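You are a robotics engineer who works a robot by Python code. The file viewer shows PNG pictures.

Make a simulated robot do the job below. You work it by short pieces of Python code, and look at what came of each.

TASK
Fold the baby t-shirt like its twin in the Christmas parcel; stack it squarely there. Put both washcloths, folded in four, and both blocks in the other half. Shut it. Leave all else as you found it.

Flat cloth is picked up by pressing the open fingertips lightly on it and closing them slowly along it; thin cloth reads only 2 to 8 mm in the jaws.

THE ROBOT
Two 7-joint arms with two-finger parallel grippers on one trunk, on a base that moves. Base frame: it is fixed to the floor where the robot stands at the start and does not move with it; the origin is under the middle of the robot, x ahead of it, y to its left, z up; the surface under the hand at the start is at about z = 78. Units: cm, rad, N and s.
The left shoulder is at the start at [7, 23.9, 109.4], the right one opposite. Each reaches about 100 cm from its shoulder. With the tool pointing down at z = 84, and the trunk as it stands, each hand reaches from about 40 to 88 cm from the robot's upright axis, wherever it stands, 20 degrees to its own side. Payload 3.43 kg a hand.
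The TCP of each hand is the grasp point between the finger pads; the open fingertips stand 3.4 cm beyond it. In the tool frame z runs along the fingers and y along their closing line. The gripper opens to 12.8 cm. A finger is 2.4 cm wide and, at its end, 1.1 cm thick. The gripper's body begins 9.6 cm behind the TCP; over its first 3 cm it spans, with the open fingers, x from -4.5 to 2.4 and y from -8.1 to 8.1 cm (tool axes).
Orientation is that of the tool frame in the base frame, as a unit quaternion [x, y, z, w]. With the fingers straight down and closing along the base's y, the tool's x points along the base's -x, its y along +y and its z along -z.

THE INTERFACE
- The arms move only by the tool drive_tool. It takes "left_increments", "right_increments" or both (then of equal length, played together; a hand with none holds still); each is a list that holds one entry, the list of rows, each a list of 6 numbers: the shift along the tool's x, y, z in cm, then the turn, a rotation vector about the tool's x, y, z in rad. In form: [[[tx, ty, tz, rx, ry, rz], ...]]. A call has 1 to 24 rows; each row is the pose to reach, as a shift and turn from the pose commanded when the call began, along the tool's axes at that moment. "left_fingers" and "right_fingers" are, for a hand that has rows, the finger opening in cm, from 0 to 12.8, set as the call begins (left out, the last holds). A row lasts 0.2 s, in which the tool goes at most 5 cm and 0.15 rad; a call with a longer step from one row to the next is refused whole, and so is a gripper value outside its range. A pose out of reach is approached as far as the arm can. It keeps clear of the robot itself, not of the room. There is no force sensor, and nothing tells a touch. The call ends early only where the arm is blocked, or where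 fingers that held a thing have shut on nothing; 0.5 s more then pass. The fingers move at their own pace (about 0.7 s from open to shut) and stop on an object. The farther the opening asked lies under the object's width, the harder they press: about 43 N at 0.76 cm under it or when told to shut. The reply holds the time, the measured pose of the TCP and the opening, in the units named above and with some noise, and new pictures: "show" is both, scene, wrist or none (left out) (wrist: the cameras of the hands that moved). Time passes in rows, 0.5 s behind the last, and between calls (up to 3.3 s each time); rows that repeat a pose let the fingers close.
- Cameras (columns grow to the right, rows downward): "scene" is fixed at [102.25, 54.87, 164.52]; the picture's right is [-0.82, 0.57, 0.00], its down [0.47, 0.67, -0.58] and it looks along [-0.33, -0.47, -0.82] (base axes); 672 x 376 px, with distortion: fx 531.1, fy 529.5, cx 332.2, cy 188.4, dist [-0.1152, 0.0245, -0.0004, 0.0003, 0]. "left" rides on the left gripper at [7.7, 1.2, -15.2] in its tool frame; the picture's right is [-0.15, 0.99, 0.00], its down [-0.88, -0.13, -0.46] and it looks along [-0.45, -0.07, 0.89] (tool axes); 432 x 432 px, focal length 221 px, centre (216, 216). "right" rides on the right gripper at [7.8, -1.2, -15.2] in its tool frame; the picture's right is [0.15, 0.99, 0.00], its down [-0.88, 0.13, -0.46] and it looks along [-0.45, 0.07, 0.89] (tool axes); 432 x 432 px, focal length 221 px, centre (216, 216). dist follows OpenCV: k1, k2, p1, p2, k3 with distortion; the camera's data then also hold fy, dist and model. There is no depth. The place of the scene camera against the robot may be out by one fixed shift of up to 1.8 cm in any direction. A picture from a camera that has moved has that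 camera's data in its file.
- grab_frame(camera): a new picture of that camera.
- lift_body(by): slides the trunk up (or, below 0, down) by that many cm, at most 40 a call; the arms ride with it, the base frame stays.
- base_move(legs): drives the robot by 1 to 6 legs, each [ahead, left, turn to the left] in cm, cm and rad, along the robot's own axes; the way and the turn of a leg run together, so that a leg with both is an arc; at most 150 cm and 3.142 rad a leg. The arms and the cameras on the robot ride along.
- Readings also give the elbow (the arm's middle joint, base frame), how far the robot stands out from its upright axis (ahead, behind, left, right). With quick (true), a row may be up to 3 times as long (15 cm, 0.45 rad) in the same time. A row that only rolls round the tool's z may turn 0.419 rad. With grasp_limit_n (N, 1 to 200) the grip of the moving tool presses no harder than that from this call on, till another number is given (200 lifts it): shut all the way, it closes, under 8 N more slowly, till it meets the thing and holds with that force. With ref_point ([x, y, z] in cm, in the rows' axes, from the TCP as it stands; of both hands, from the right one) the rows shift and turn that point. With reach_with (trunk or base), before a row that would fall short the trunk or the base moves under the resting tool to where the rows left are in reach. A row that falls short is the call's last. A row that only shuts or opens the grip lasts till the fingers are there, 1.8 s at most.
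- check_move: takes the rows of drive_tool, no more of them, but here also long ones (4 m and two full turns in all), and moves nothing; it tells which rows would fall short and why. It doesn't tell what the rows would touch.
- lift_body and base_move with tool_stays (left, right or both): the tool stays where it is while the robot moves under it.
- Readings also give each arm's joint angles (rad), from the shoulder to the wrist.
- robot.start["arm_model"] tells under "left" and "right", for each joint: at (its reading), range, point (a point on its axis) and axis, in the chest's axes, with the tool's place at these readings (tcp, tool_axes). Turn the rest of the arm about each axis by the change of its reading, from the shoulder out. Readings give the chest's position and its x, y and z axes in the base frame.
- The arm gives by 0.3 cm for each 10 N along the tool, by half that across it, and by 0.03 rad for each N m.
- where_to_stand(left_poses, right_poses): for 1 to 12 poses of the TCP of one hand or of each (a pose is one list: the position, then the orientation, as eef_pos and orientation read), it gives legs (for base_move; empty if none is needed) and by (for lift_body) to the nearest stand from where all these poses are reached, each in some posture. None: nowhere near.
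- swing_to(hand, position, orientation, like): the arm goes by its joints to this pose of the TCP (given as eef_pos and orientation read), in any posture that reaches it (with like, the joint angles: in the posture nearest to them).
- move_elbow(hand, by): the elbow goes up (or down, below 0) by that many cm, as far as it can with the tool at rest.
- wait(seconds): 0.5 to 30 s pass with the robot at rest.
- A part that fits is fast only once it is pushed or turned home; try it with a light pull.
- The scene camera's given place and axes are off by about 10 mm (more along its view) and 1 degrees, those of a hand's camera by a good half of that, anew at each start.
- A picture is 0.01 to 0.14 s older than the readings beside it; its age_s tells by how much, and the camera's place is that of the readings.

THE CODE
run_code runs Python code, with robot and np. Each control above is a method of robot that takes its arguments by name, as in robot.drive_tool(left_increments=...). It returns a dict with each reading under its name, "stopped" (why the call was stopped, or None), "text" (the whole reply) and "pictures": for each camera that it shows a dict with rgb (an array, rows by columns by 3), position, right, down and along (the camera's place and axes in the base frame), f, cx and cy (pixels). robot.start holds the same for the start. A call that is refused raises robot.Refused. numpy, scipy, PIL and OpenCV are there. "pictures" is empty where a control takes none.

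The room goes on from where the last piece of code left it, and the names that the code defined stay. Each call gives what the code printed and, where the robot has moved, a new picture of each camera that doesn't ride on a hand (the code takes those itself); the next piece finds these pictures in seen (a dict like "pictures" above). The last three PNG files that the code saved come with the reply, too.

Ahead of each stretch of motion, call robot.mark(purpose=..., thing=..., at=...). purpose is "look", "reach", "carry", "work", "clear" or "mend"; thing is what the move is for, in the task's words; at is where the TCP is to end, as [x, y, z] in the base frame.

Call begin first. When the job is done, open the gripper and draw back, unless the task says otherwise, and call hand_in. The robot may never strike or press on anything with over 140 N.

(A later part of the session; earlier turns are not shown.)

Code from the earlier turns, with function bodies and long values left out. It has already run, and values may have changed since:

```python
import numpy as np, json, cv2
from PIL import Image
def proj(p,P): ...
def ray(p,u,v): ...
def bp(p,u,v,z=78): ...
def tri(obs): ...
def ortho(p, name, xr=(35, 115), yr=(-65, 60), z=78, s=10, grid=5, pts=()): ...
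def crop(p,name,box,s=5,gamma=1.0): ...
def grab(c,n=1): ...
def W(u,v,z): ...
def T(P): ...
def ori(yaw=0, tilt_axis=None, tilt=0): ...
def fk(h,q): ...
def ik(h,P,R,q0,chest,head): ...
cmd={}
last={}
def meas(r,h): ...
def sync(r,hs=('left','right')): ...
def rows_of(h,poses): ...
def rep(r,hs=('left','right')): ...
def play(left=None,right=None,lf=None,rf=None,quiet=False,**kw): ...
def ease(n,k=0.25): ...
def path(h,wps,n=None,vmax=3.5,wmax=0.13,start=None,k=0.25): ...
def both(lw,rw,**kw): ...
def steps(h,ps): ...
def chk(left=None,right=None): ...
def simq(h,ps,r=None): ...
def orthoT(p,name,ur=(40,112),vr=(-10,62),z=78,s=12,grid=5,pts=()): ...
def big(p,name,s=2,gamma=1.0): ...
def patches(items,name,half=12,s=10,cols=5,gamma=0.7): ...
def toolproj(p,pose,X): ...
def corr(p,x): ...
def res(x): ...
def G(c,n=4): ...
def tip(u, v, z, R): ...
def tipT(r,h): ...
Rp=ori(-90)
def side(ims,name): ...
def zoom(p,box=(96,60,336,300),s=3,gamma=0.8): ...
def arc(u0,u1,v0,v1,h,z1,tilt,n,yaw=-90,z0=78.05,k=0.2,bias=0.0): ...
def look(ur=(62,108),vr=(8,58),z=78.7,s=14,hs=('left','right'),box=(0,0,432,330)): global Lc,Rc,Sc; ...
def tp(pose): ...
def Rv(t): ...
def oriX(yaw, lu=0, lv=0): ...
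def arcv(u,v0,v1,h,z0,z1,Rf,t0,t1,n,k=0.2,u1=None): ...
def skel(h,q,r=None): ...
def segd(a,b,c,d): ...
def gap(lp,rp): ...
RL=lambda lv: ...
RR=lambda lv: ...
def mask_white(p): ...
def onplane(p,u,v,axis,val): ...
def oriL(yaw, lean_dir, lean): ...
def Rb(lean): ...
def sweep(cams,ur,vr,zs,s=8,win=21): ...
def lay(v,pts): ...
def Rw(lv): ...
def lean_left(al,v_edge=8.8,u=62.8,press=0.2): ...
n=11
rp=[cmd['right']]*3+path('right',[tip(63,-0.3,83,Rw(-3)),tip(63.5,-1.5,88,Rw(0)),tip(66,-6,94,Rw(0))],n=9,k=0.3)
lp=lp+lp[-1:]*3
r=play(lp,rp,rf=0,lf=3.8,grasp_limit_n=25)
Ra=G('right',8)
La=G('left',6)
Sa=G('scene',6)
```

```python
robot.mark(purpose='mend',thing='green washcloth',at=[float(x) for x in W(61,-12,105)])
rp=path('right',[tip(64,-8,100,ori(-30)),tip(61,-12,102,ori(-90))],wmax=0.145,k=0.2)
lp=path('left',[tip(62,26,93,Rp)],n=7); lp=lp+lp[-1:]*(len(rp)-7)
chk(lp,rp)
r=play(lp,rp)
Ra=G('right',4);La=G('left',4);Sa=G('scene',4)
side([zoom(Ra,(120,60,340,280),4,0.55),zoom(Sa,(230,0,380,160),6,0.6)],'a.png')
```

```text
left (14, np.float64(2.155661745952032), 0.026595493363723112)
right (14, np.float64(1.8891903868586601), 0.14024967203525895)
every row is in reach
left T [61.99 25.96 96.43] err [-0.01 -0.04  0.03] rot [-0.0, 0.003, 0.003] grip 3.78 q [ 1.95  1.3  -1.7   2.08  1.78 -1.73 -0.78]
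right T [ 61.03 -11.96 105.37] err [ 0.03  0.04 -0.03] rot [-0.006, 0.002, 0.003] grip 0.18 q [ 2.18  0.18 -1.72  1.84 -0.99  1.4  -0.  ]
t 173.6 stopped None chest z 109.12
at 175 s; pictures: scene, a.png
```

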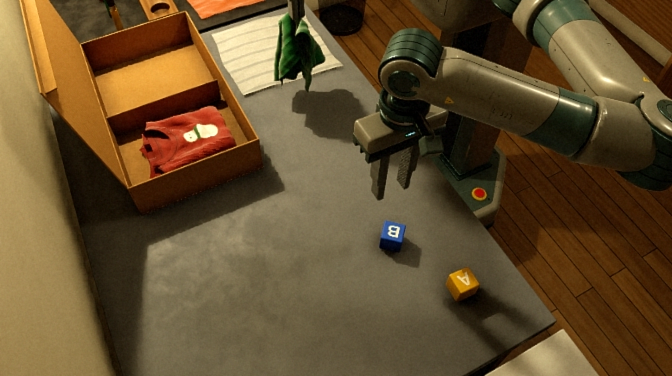

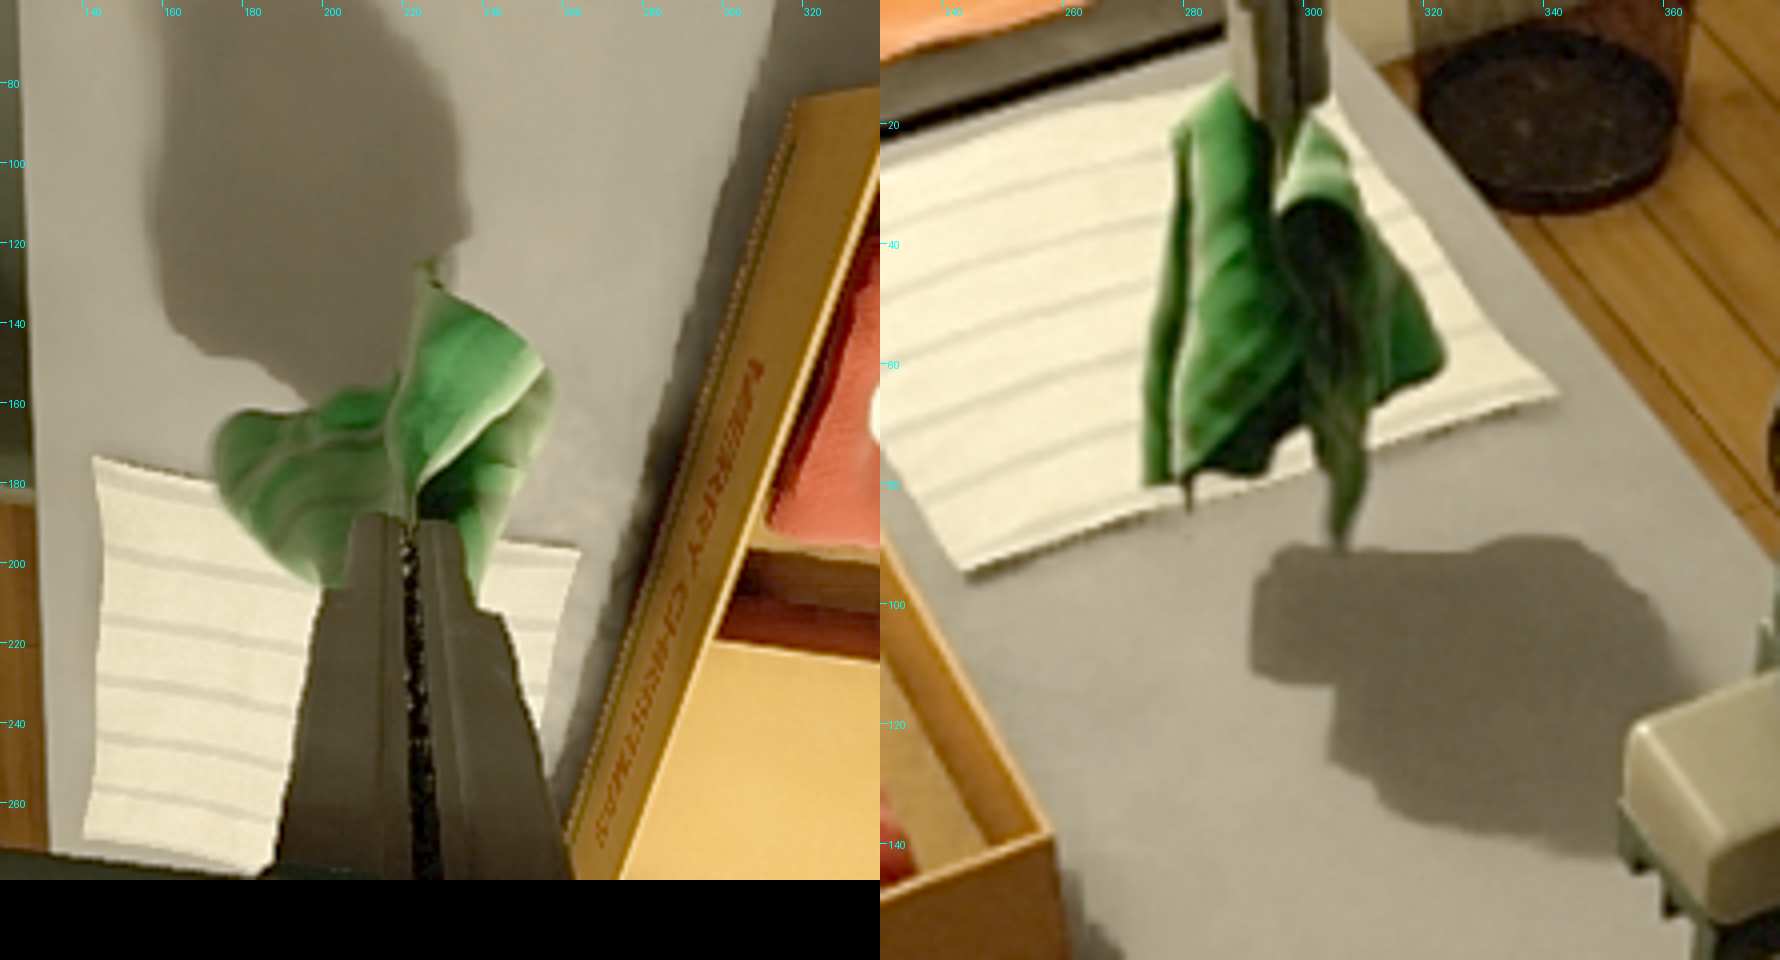

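```python
rp=path('right',[tip(67,-5,102,Rp),tip(71,-2,100.5,Rp)],n=6,k=0.35)
rp+=path('right',[tip(68,-2,96,Rv(-3)),tip(61,-2,88.5,Rv(-8)),tip(55,-2,82,Rv(-12)),tip(52.5,-2,79.6,Rv(-12))],n=15,start=rp[-1],k=0.2)
chk(right=rp)
r=play(right=rp)
Ra=G('right',4);La=G('left',4);Sa=G('scene',6)
side([zoom(Ra,(150,40,400,280),4,0.55),zoom(Sa,(240,60,400,200),6,0.6)],'a.png')
```

```text
right (21, np.float64(3.6720705759284598), 0.02205761227914015)
every row is in reach
right T [51.77 -1.94 82.91] err [-0.02  0.06 -0.02] rot [-0.004, -0.001, -0.001] grip 0.18 q [ 2.05 -0.29 -1.98  2.05 -1.55  1.02  0.71]
t 179.8 stopped None chest z 109.26
at 180 s; pictures: scene, a.png
```

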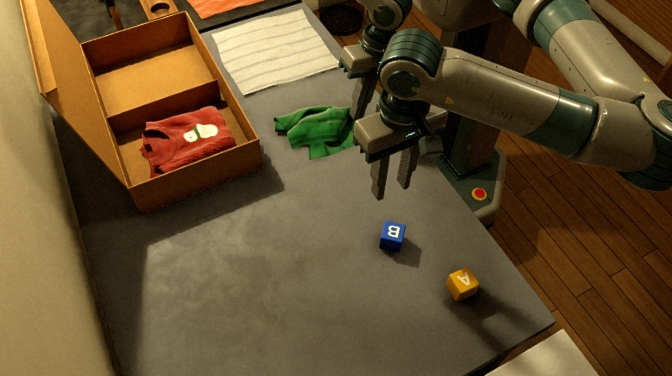

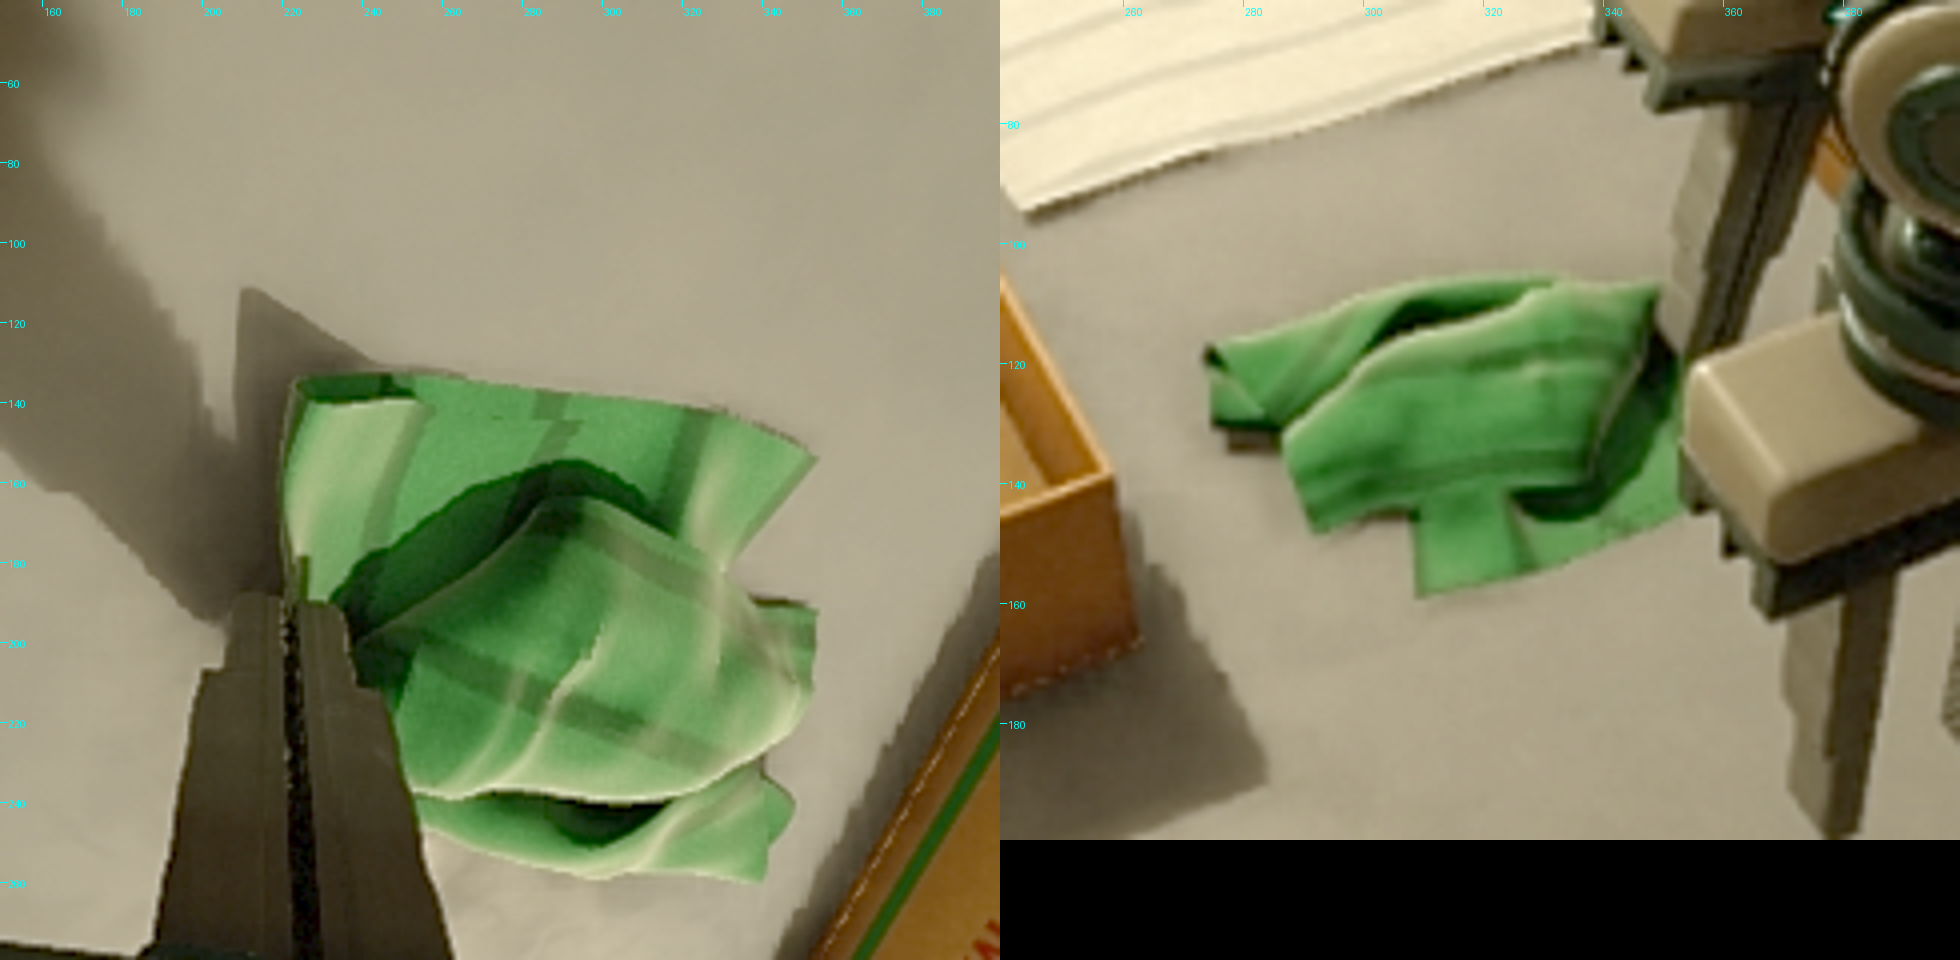

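```python
rp=[cmd['right']]+path('right',[tip(52,-2,83,Rv(-8)),tip(54,-6,89,Rp)],n=6,k=0.3)
r=play(right=rp,rf=3.6)
Ra=G('right',8);La=G('left',6);Sa=G('scene',10)
side([zoom(Ra,(170,60,370,220),5,0.6),zoom(Sa,(260,90,380,170),7,0.6)],'a.png')
side([orthoT(c,None,ur=(46,76),vr=(-16,10),z=78.5,s=30,grid=2) for c in (Ra,Sa)],'b.png')
```

```text
right T [53.98 -5.98 92.37] err [-0.02  0.02 -0.03] rot [0.004, 0.002, 0.001] grip 3.58 q [ 2.06 -0.03 -1.82  2.01 -1.2   1.15  0.32]
t 181.9 stopped None chest z 109.2
at 182 s; pictures: scene, a.png, b.png
```

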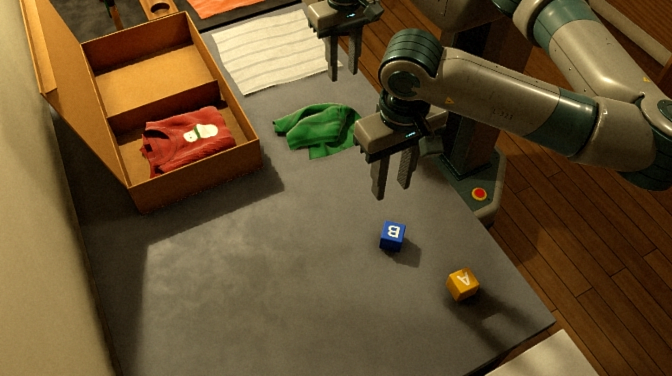

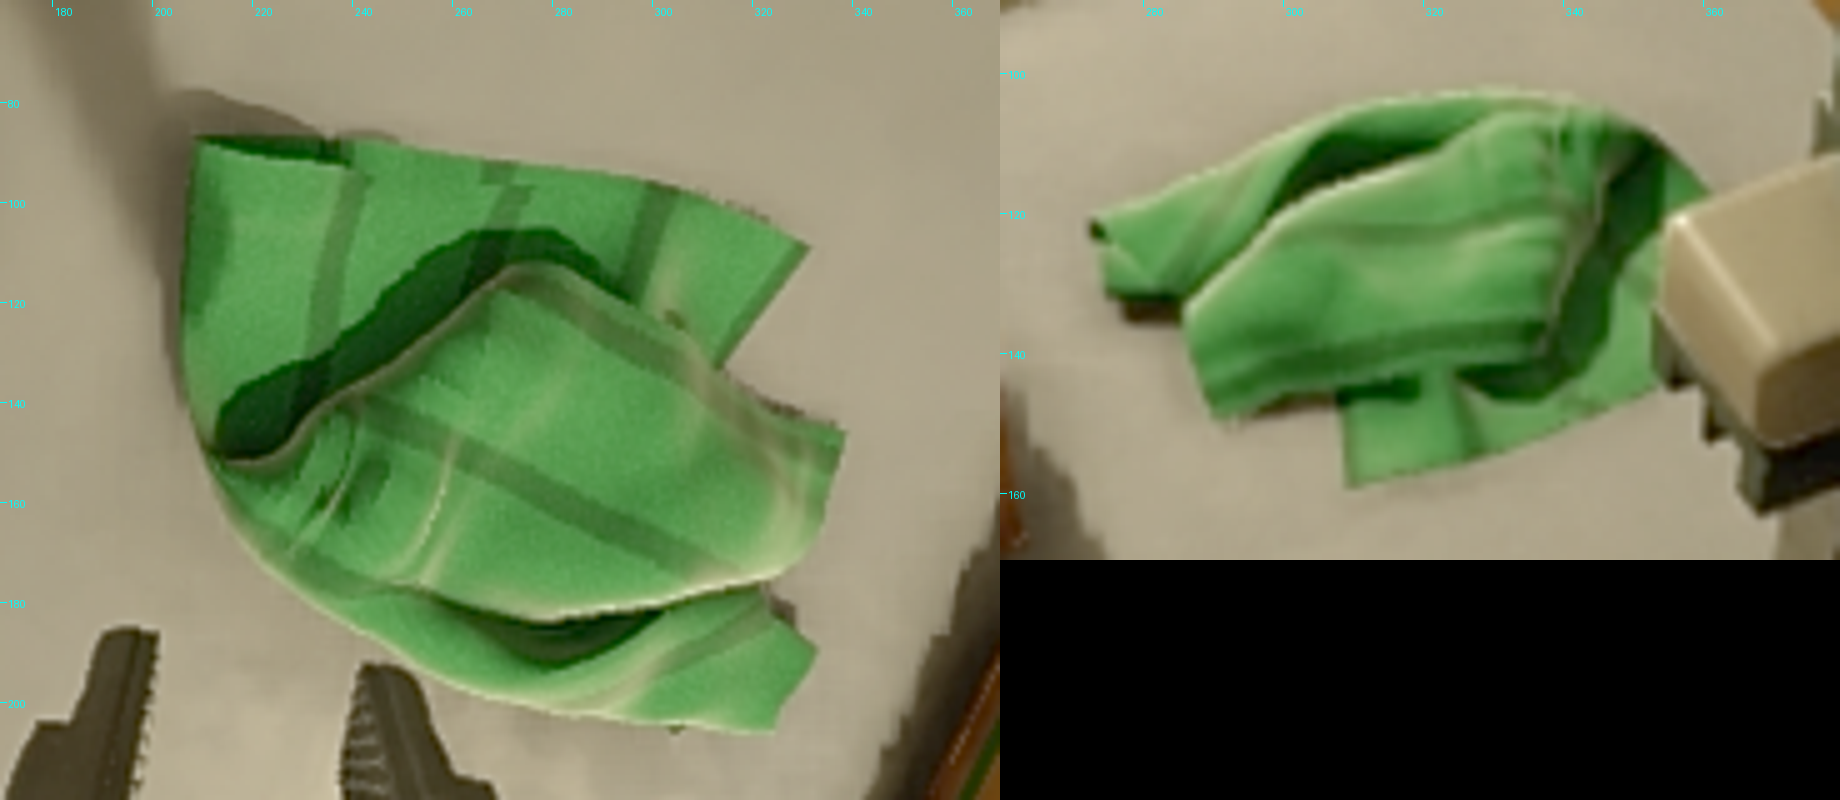

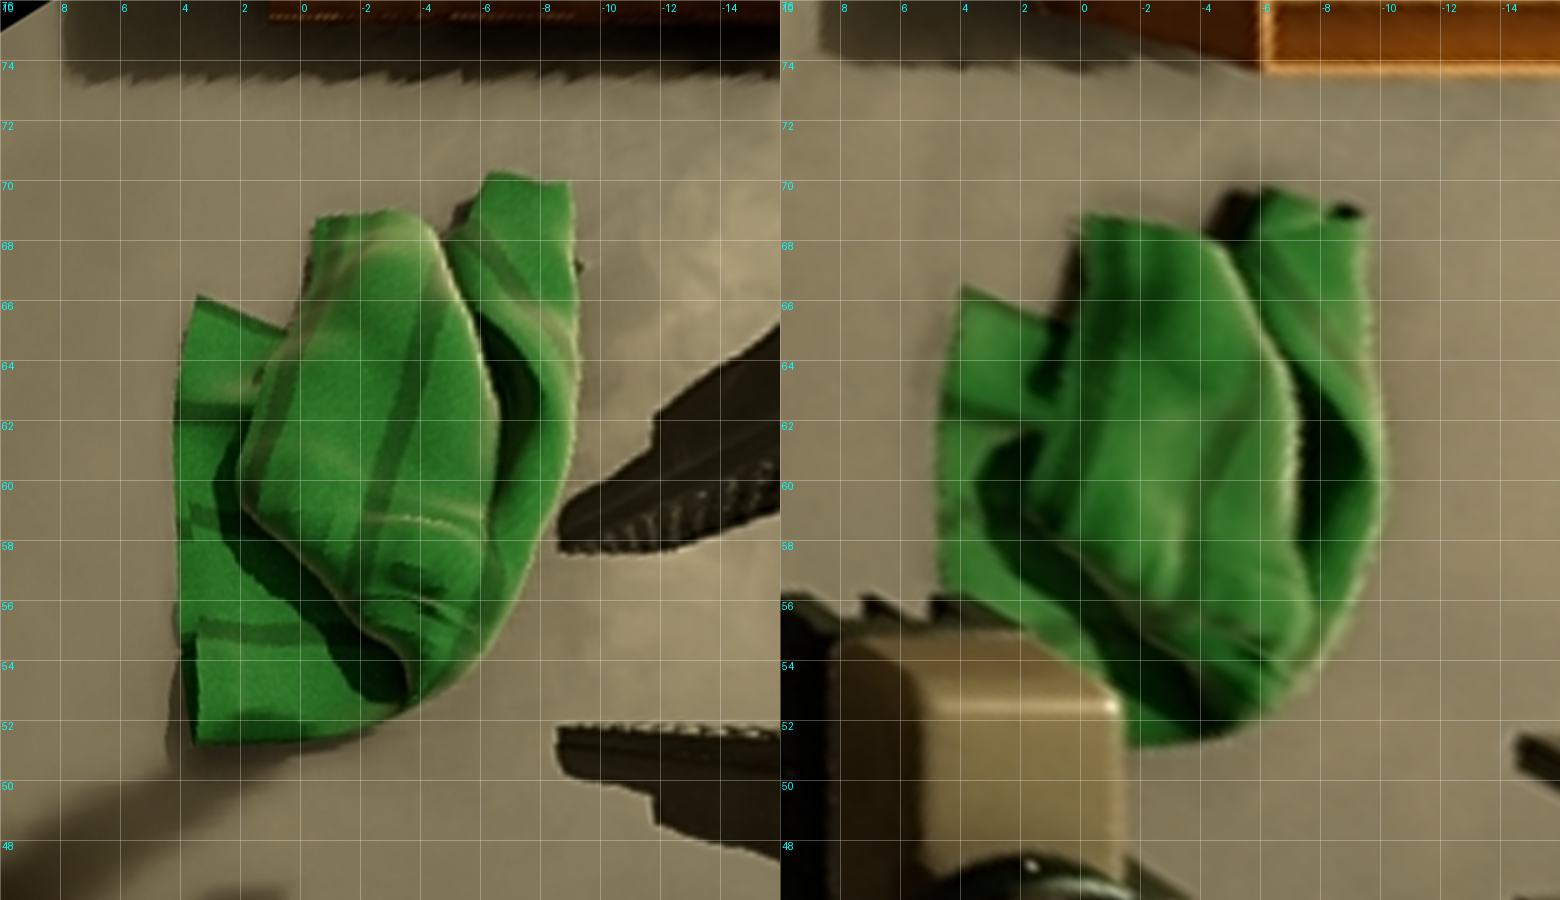

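```python
Ra=G('right',20)
def enh(im,lo=2,hi=98):
    a=np.array(im).astype(float); g=a[...,1]; l,h=np.percentile(g,[lo,hi]); return Image.fromarray(np.clip((a-l*0.8)/(h-l*0.8)*255,0,255).astype(np.uint8))
enh(zoom(Ra,(200,75,345,150),10,0.8)).save('a.png')
enh(orthoT(Ra,None,ur=(50,70),vr=(-4,8),z=78.3,s=50,grid=1)).save('b.png')
```

```text
at 182 s; pictures: a.png, b.png
```

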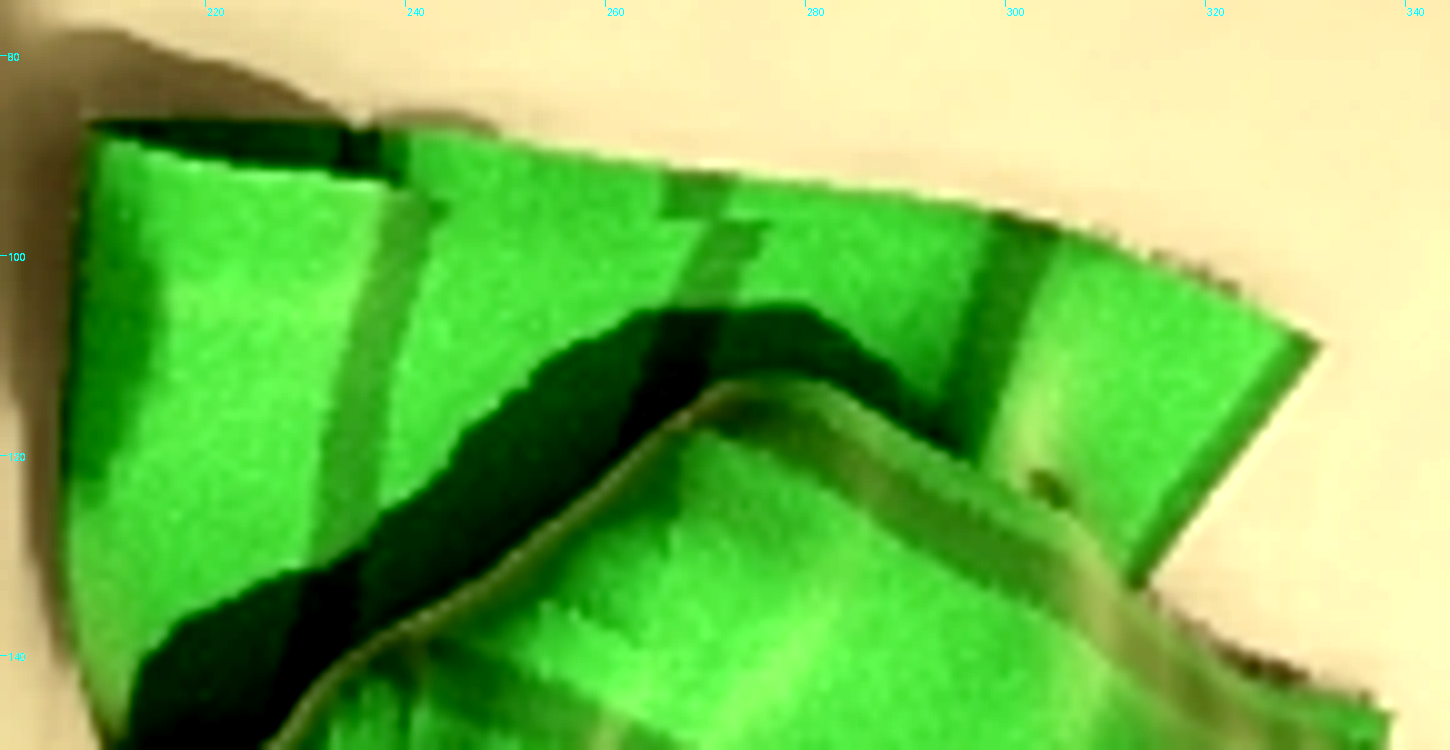

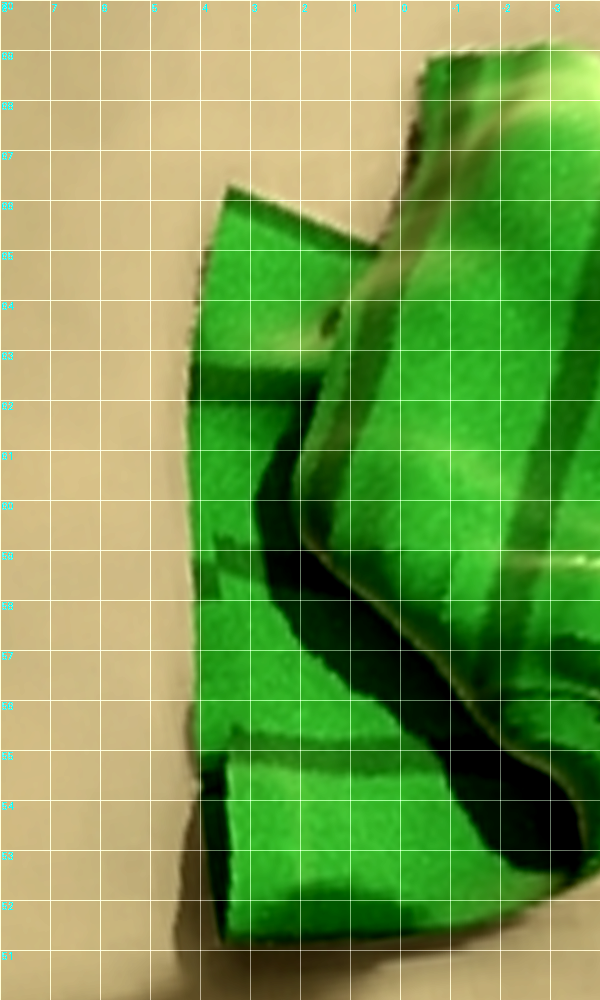

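```python
robot.mark(purpose='mend',thing='green washcloth',at=[float(x) for x in W(57.1,3.3,81.4)])
rp=path('right',[tip(56.8,2.5,85,Rp),tip(57.1,3.3,81.5,Rp),tip(57.1,3.3,77.97,Rp)],vmax=3,k=0.35)
chk(right=rp)
r=play(right=rp); Rb_=G('right')
r=play(right=[cmd['right']]*7,rf=0,grasp_limit_n=7)
Ra=G('right');side([zoom(Rb_,(140,100,380,290),4),zoom(Ra,(140,100,380,290),4)],'a.png')
```

```text
right (9, np.float64(2.910521120477842), 1.9337534232005757e-16)
every row is in reach
right T [57.06  3.34 81.59] err [-0.04  0.04  0.22] rot [0.004, 0.002, 0.001] grip 3.58 q [ 1.87 -0.27 -1.96  1.69 -1.31  1.09  0.27]
t 183.9 stopped None chest z 109.19
right T [57.14  3.35 81.58] err [0.04 0.05 0.21] rot [0.003, 0.003, 0.001] grip 0.2 q [ 1.87 -0.27 -1.96  1.69 -1.3   1.09  0.26]
t 187.7 stopped None chest z 109.17
at 188 s; pictures: scene, a.png
```

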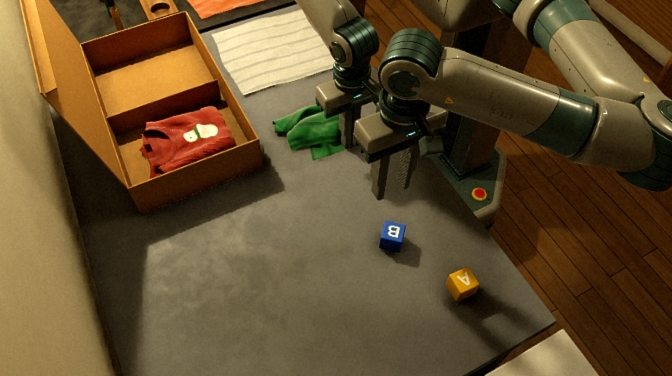

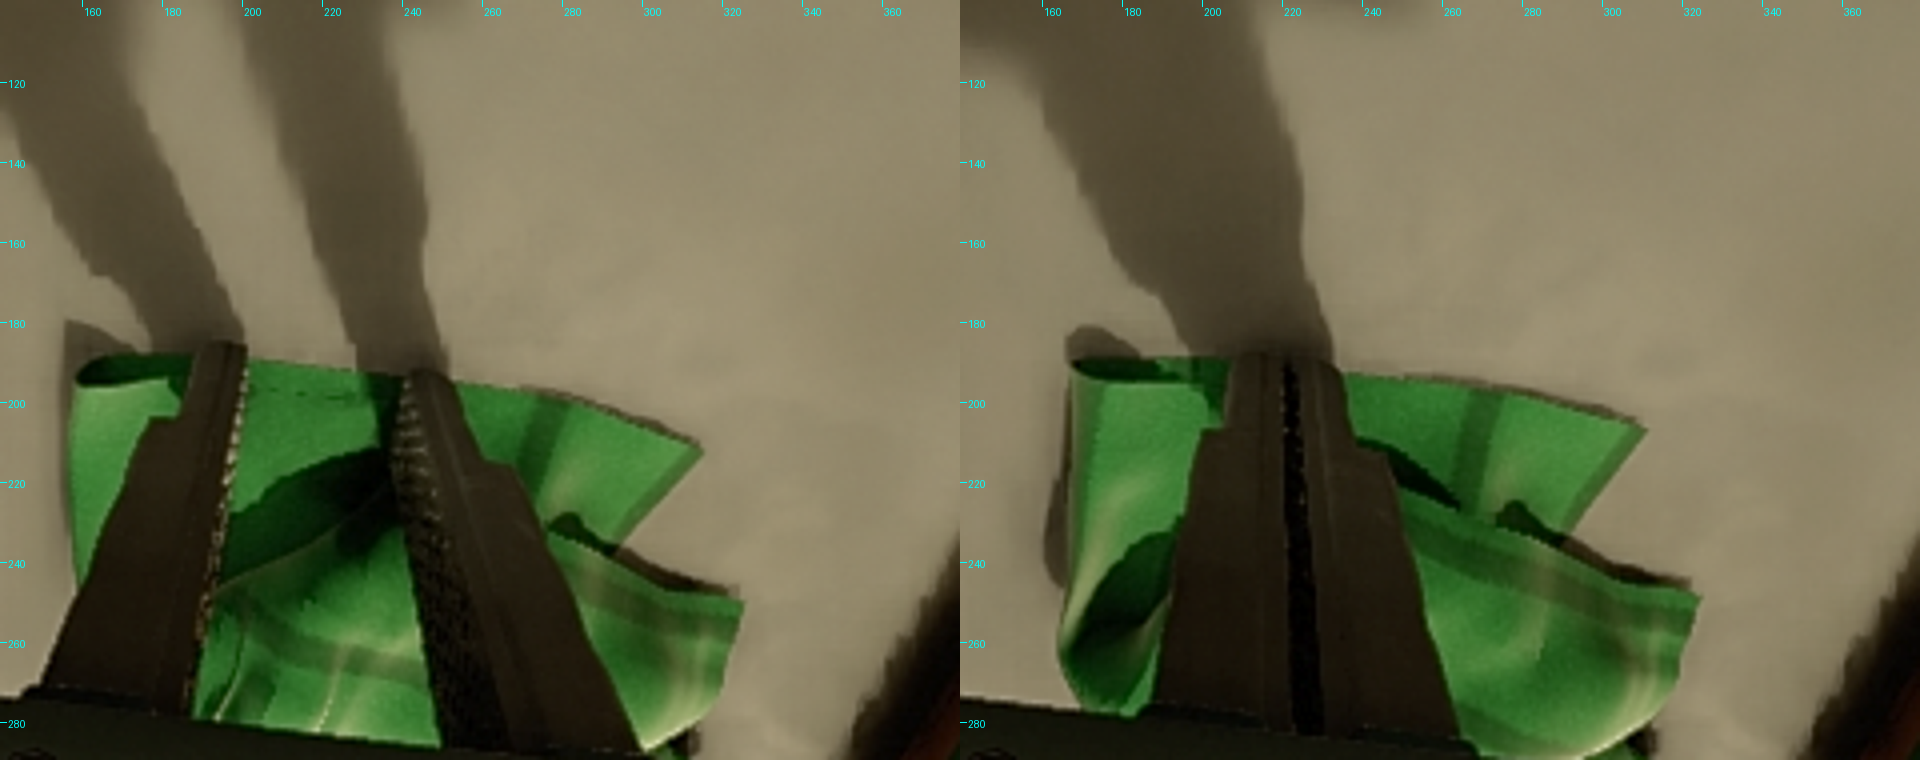

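```python
print(last['r']['text'][:1500])
look((44,76),(-22,14),78.5,22,('left','right'))
```

```text
time_s: 187.7
left_eef_pos: [64.68, 18.21, 96.43]
left_orientation: [0.748, 0.664, -0.001, -0.001]
left_grip_width: 3.78
left_joint angles: [1.953, 1.297, -1.696, 2.082, 1.777, -1.731, -0.777]
left_elbow: [41.5, 42.2, 114.3]
right_eef_pos: [57.12, -3.64, 81.58]
right_orientation: [0.749, 0.663, 0.0, -0.002]
right_grip_width: 0.2
right_joint angles: [1.874, -0.265, -1.955, 1.686, -1.302, 1.089, 0.26]
right_elbow: [57.9, -34.3, 120.1]
right joints allow a turn about the tool's z of: [1.92, -3.316]
trunk travel left (down, up): [-57.3, 36.7]
robot x, y, heading: [13.37, -19.39, -0.115]
stands out: [54.0, 30.0, 72.0, 31.0]
chest position: [13.67, -18.93, 109.17]
chest axes: [[0.993, -0.1182, -0.0032], [0.1182, 0.993, -0.0026], [0.0035, 0.0022, 1.0]]
at 188 s; pictures: a.png, b.png, c.png
```

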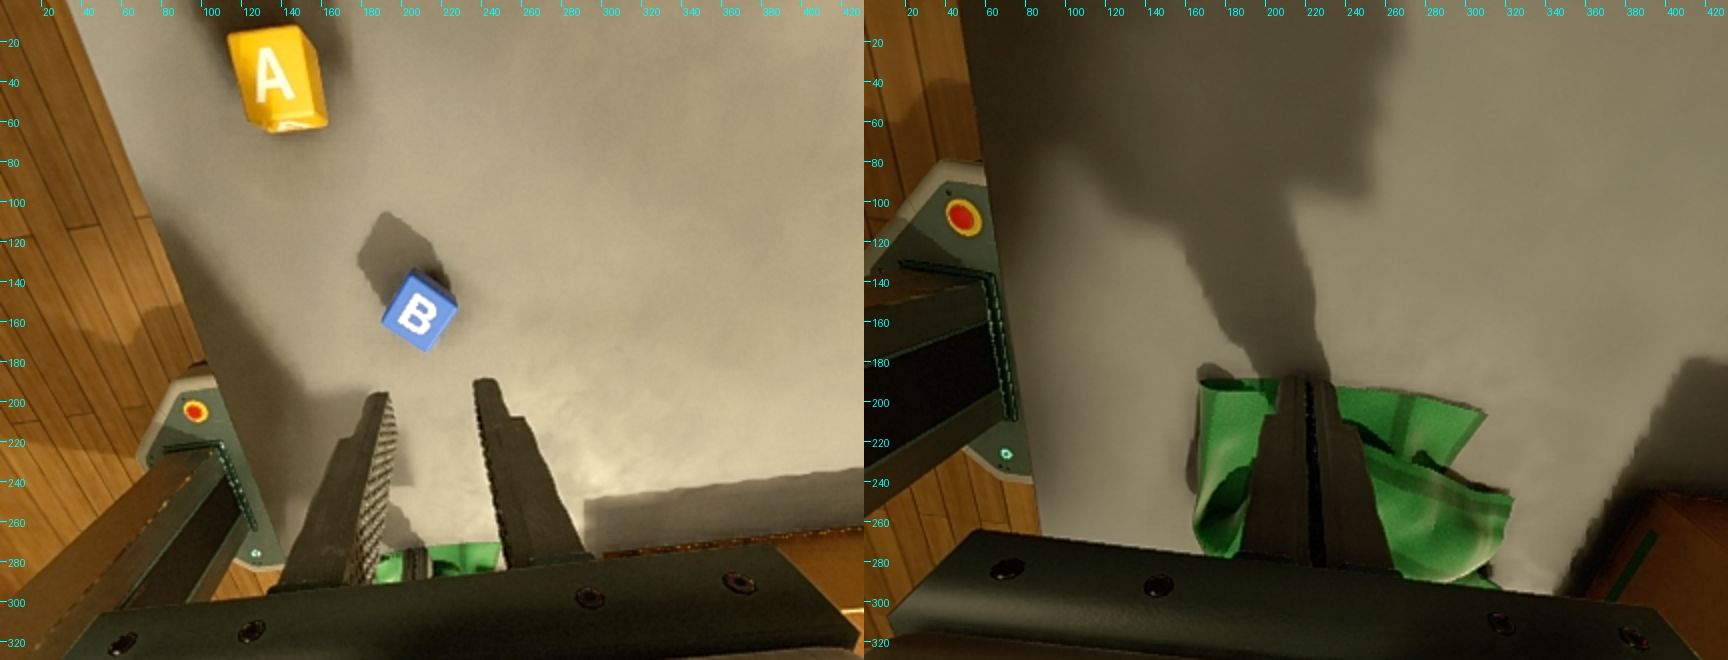

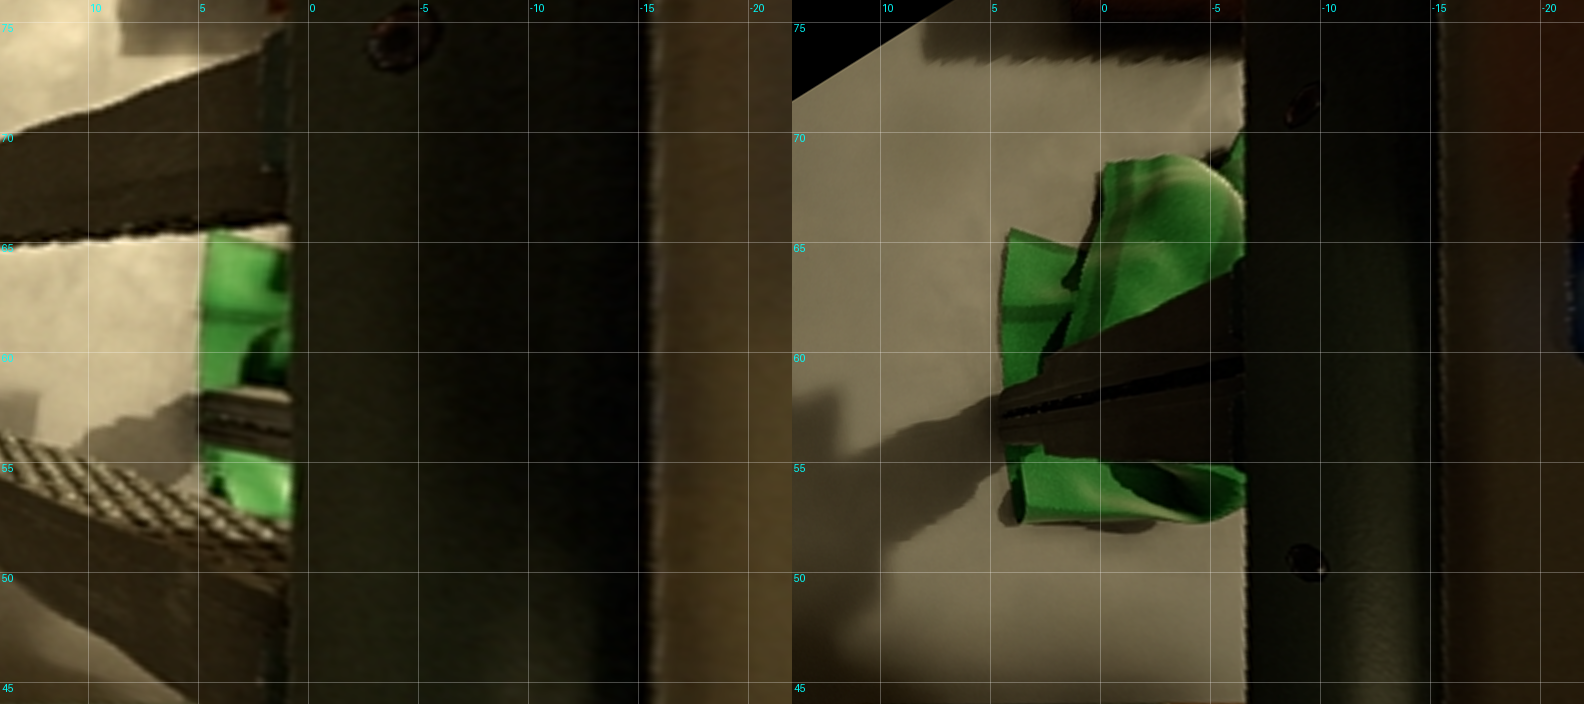

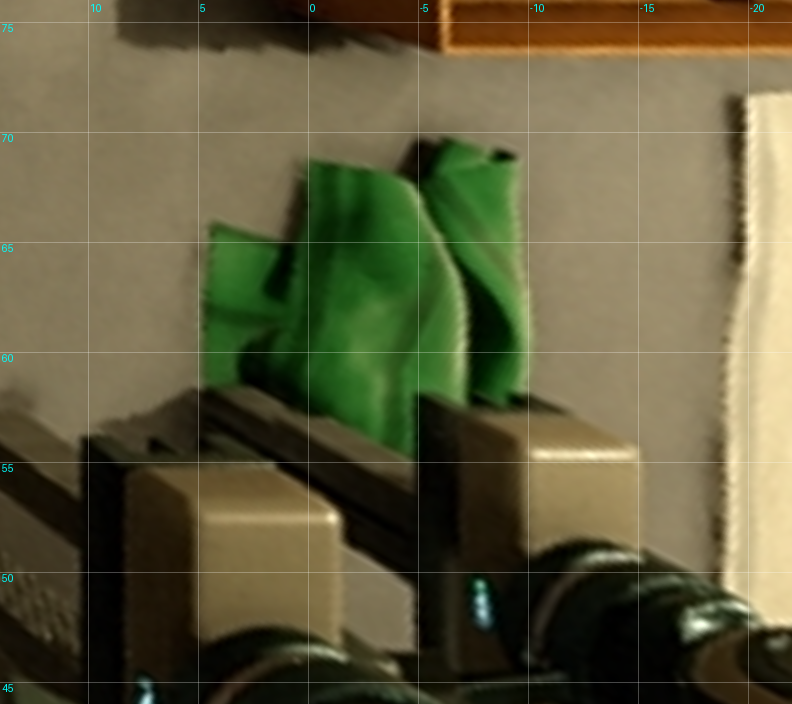

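```python
rw=[tip(57,3.0,80,Rp),tip(55.5,-2,85,oriX(-90,0,-8)),tip(54,-7.5,88,oriX(-90,0,-15))]
lw=[tip(62.5,20,91.5,Rp),tip(63.2,11,87,Rp),tip(63.4,4,83,Rp)]
lp,rp=both(lw,rw,vmax=2.6)
print(len(lp)); chk(lp,rp); print(np.round(gap(lp,rp),1).min(0))
```

```text
13
left (13, np.float64(2.5212935746049143), 1.9381858915926374e-16)
right (13, np.float64(1.843609041140453), 0.031051706530842237)
every row is in reach
[20.2 19.3 19.6 17.6]
at 188 s; pictures: scene
```

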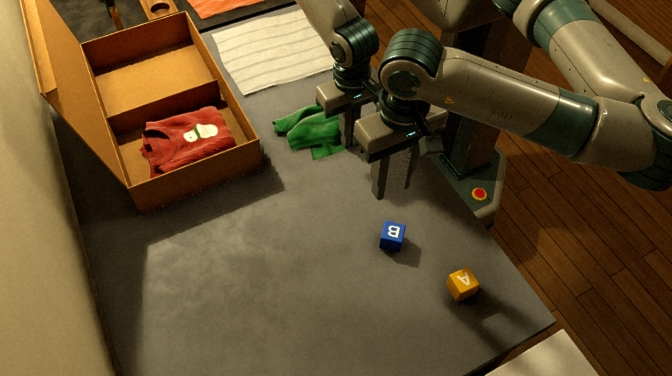

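```python
robot.mark(purpose='mend',thing='green washcloth',at=[float(x) for x in rp[-1][0]])
r=play(lp,rp,lf=3.6,rf=0,grasp_limit_n=22)
look((44,76),(-22,14),78.3,22,('left','right'))
```

```text
left T [63.35  4.03 86.38] err [-0.05  0.03 -0.02] rot [-0.001, 0.001, 0.003] grip 3.48 q [ 1.76  0.83 -1.78  2.22  1.63 -1.44 -0.19]
right T [53.97 -8.36 91.29] err [-0.03  0.02  0.01] rot [-0.001, 0.005, -0.003] grip 0.2 q [ 2.03  0.15 -1.87  2.2  -1.42  0.9   0.41]
t 190.8 stopped None chest z 109.27
at 191 s; pictures: scene, a.png, b.png, c.png
```

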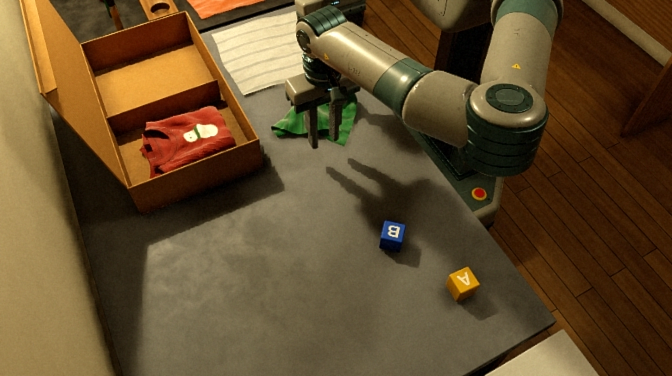

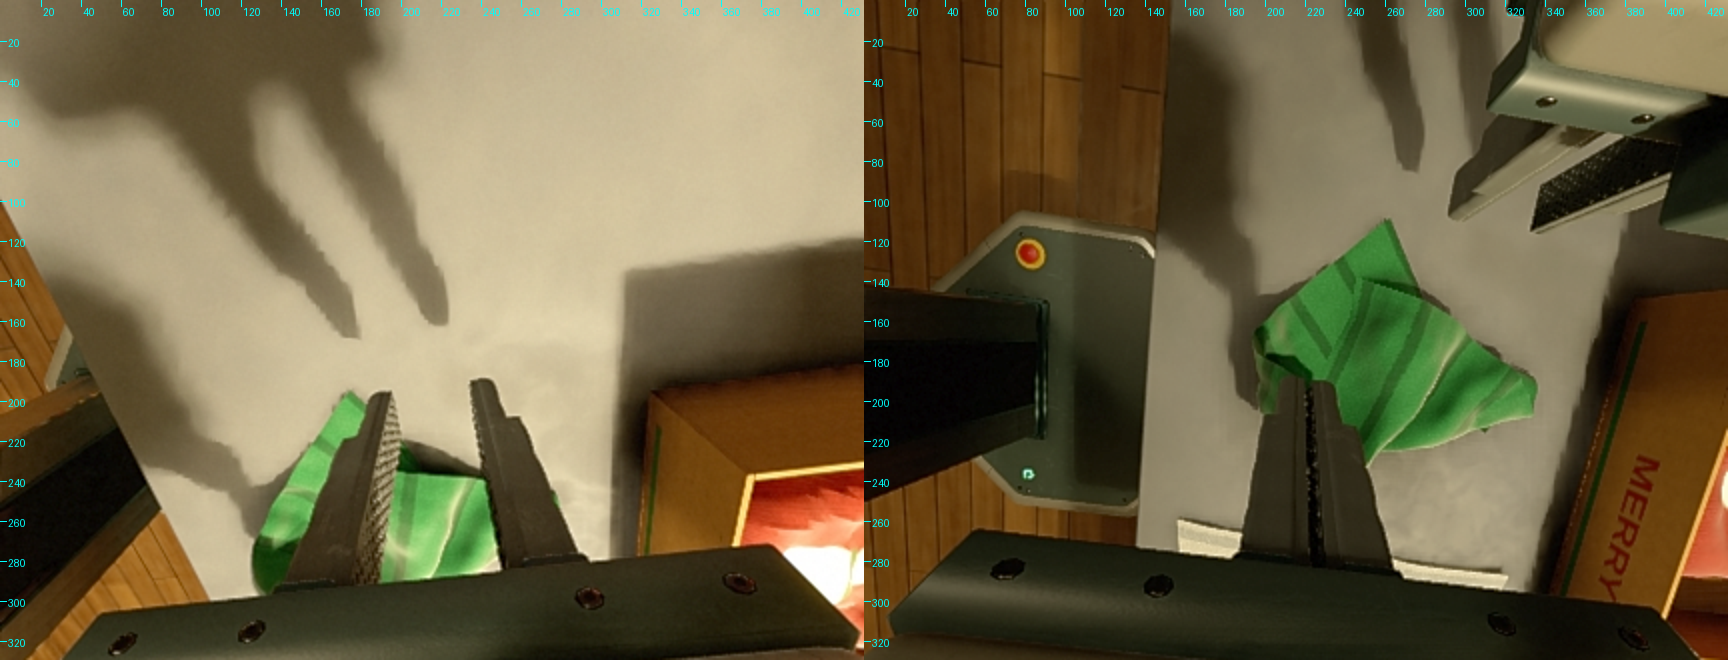

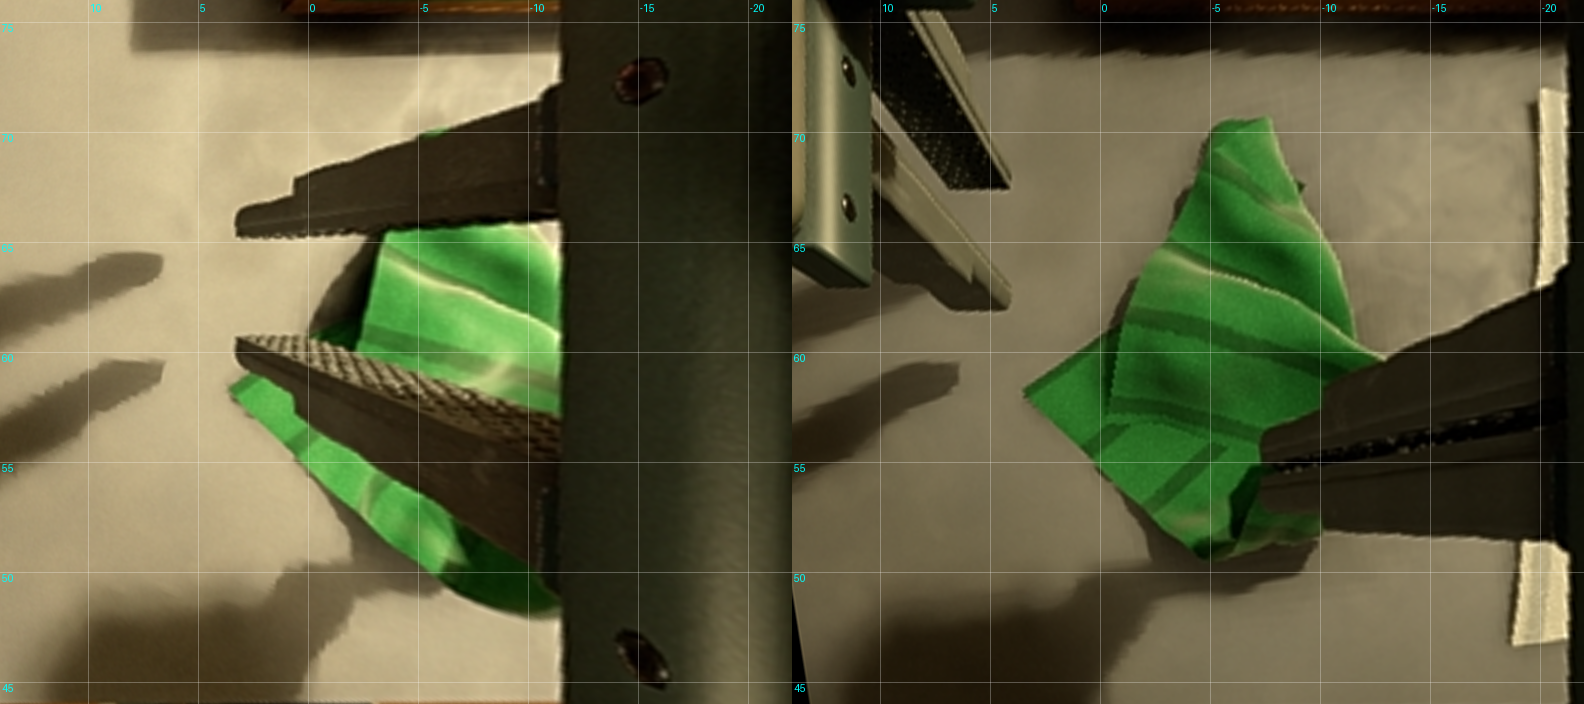

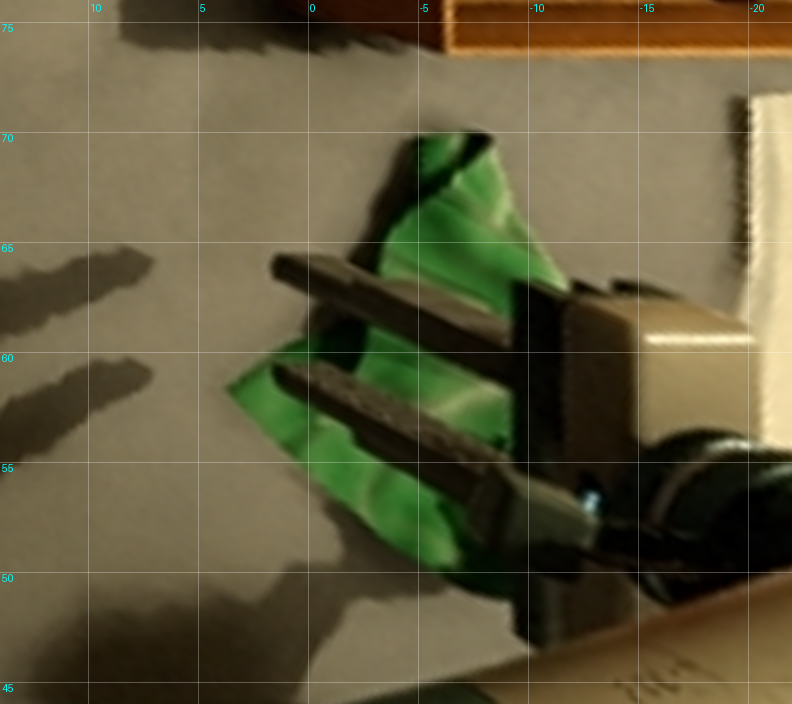

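```python
Rc=G('right',8);Lc=G('left',8);Sc=G('scene',8)
zoom(Rc,(180,95,345,245),7,0.7).save('a.png')
zoom(Lc,(110,180,290,300),7,0.8).save('b.png')
zoom(Sc,(262,70,382,160),9,0.7).save('c.png')
```

```text
at 191 s; pictures: a.png, b.png, c.png
```

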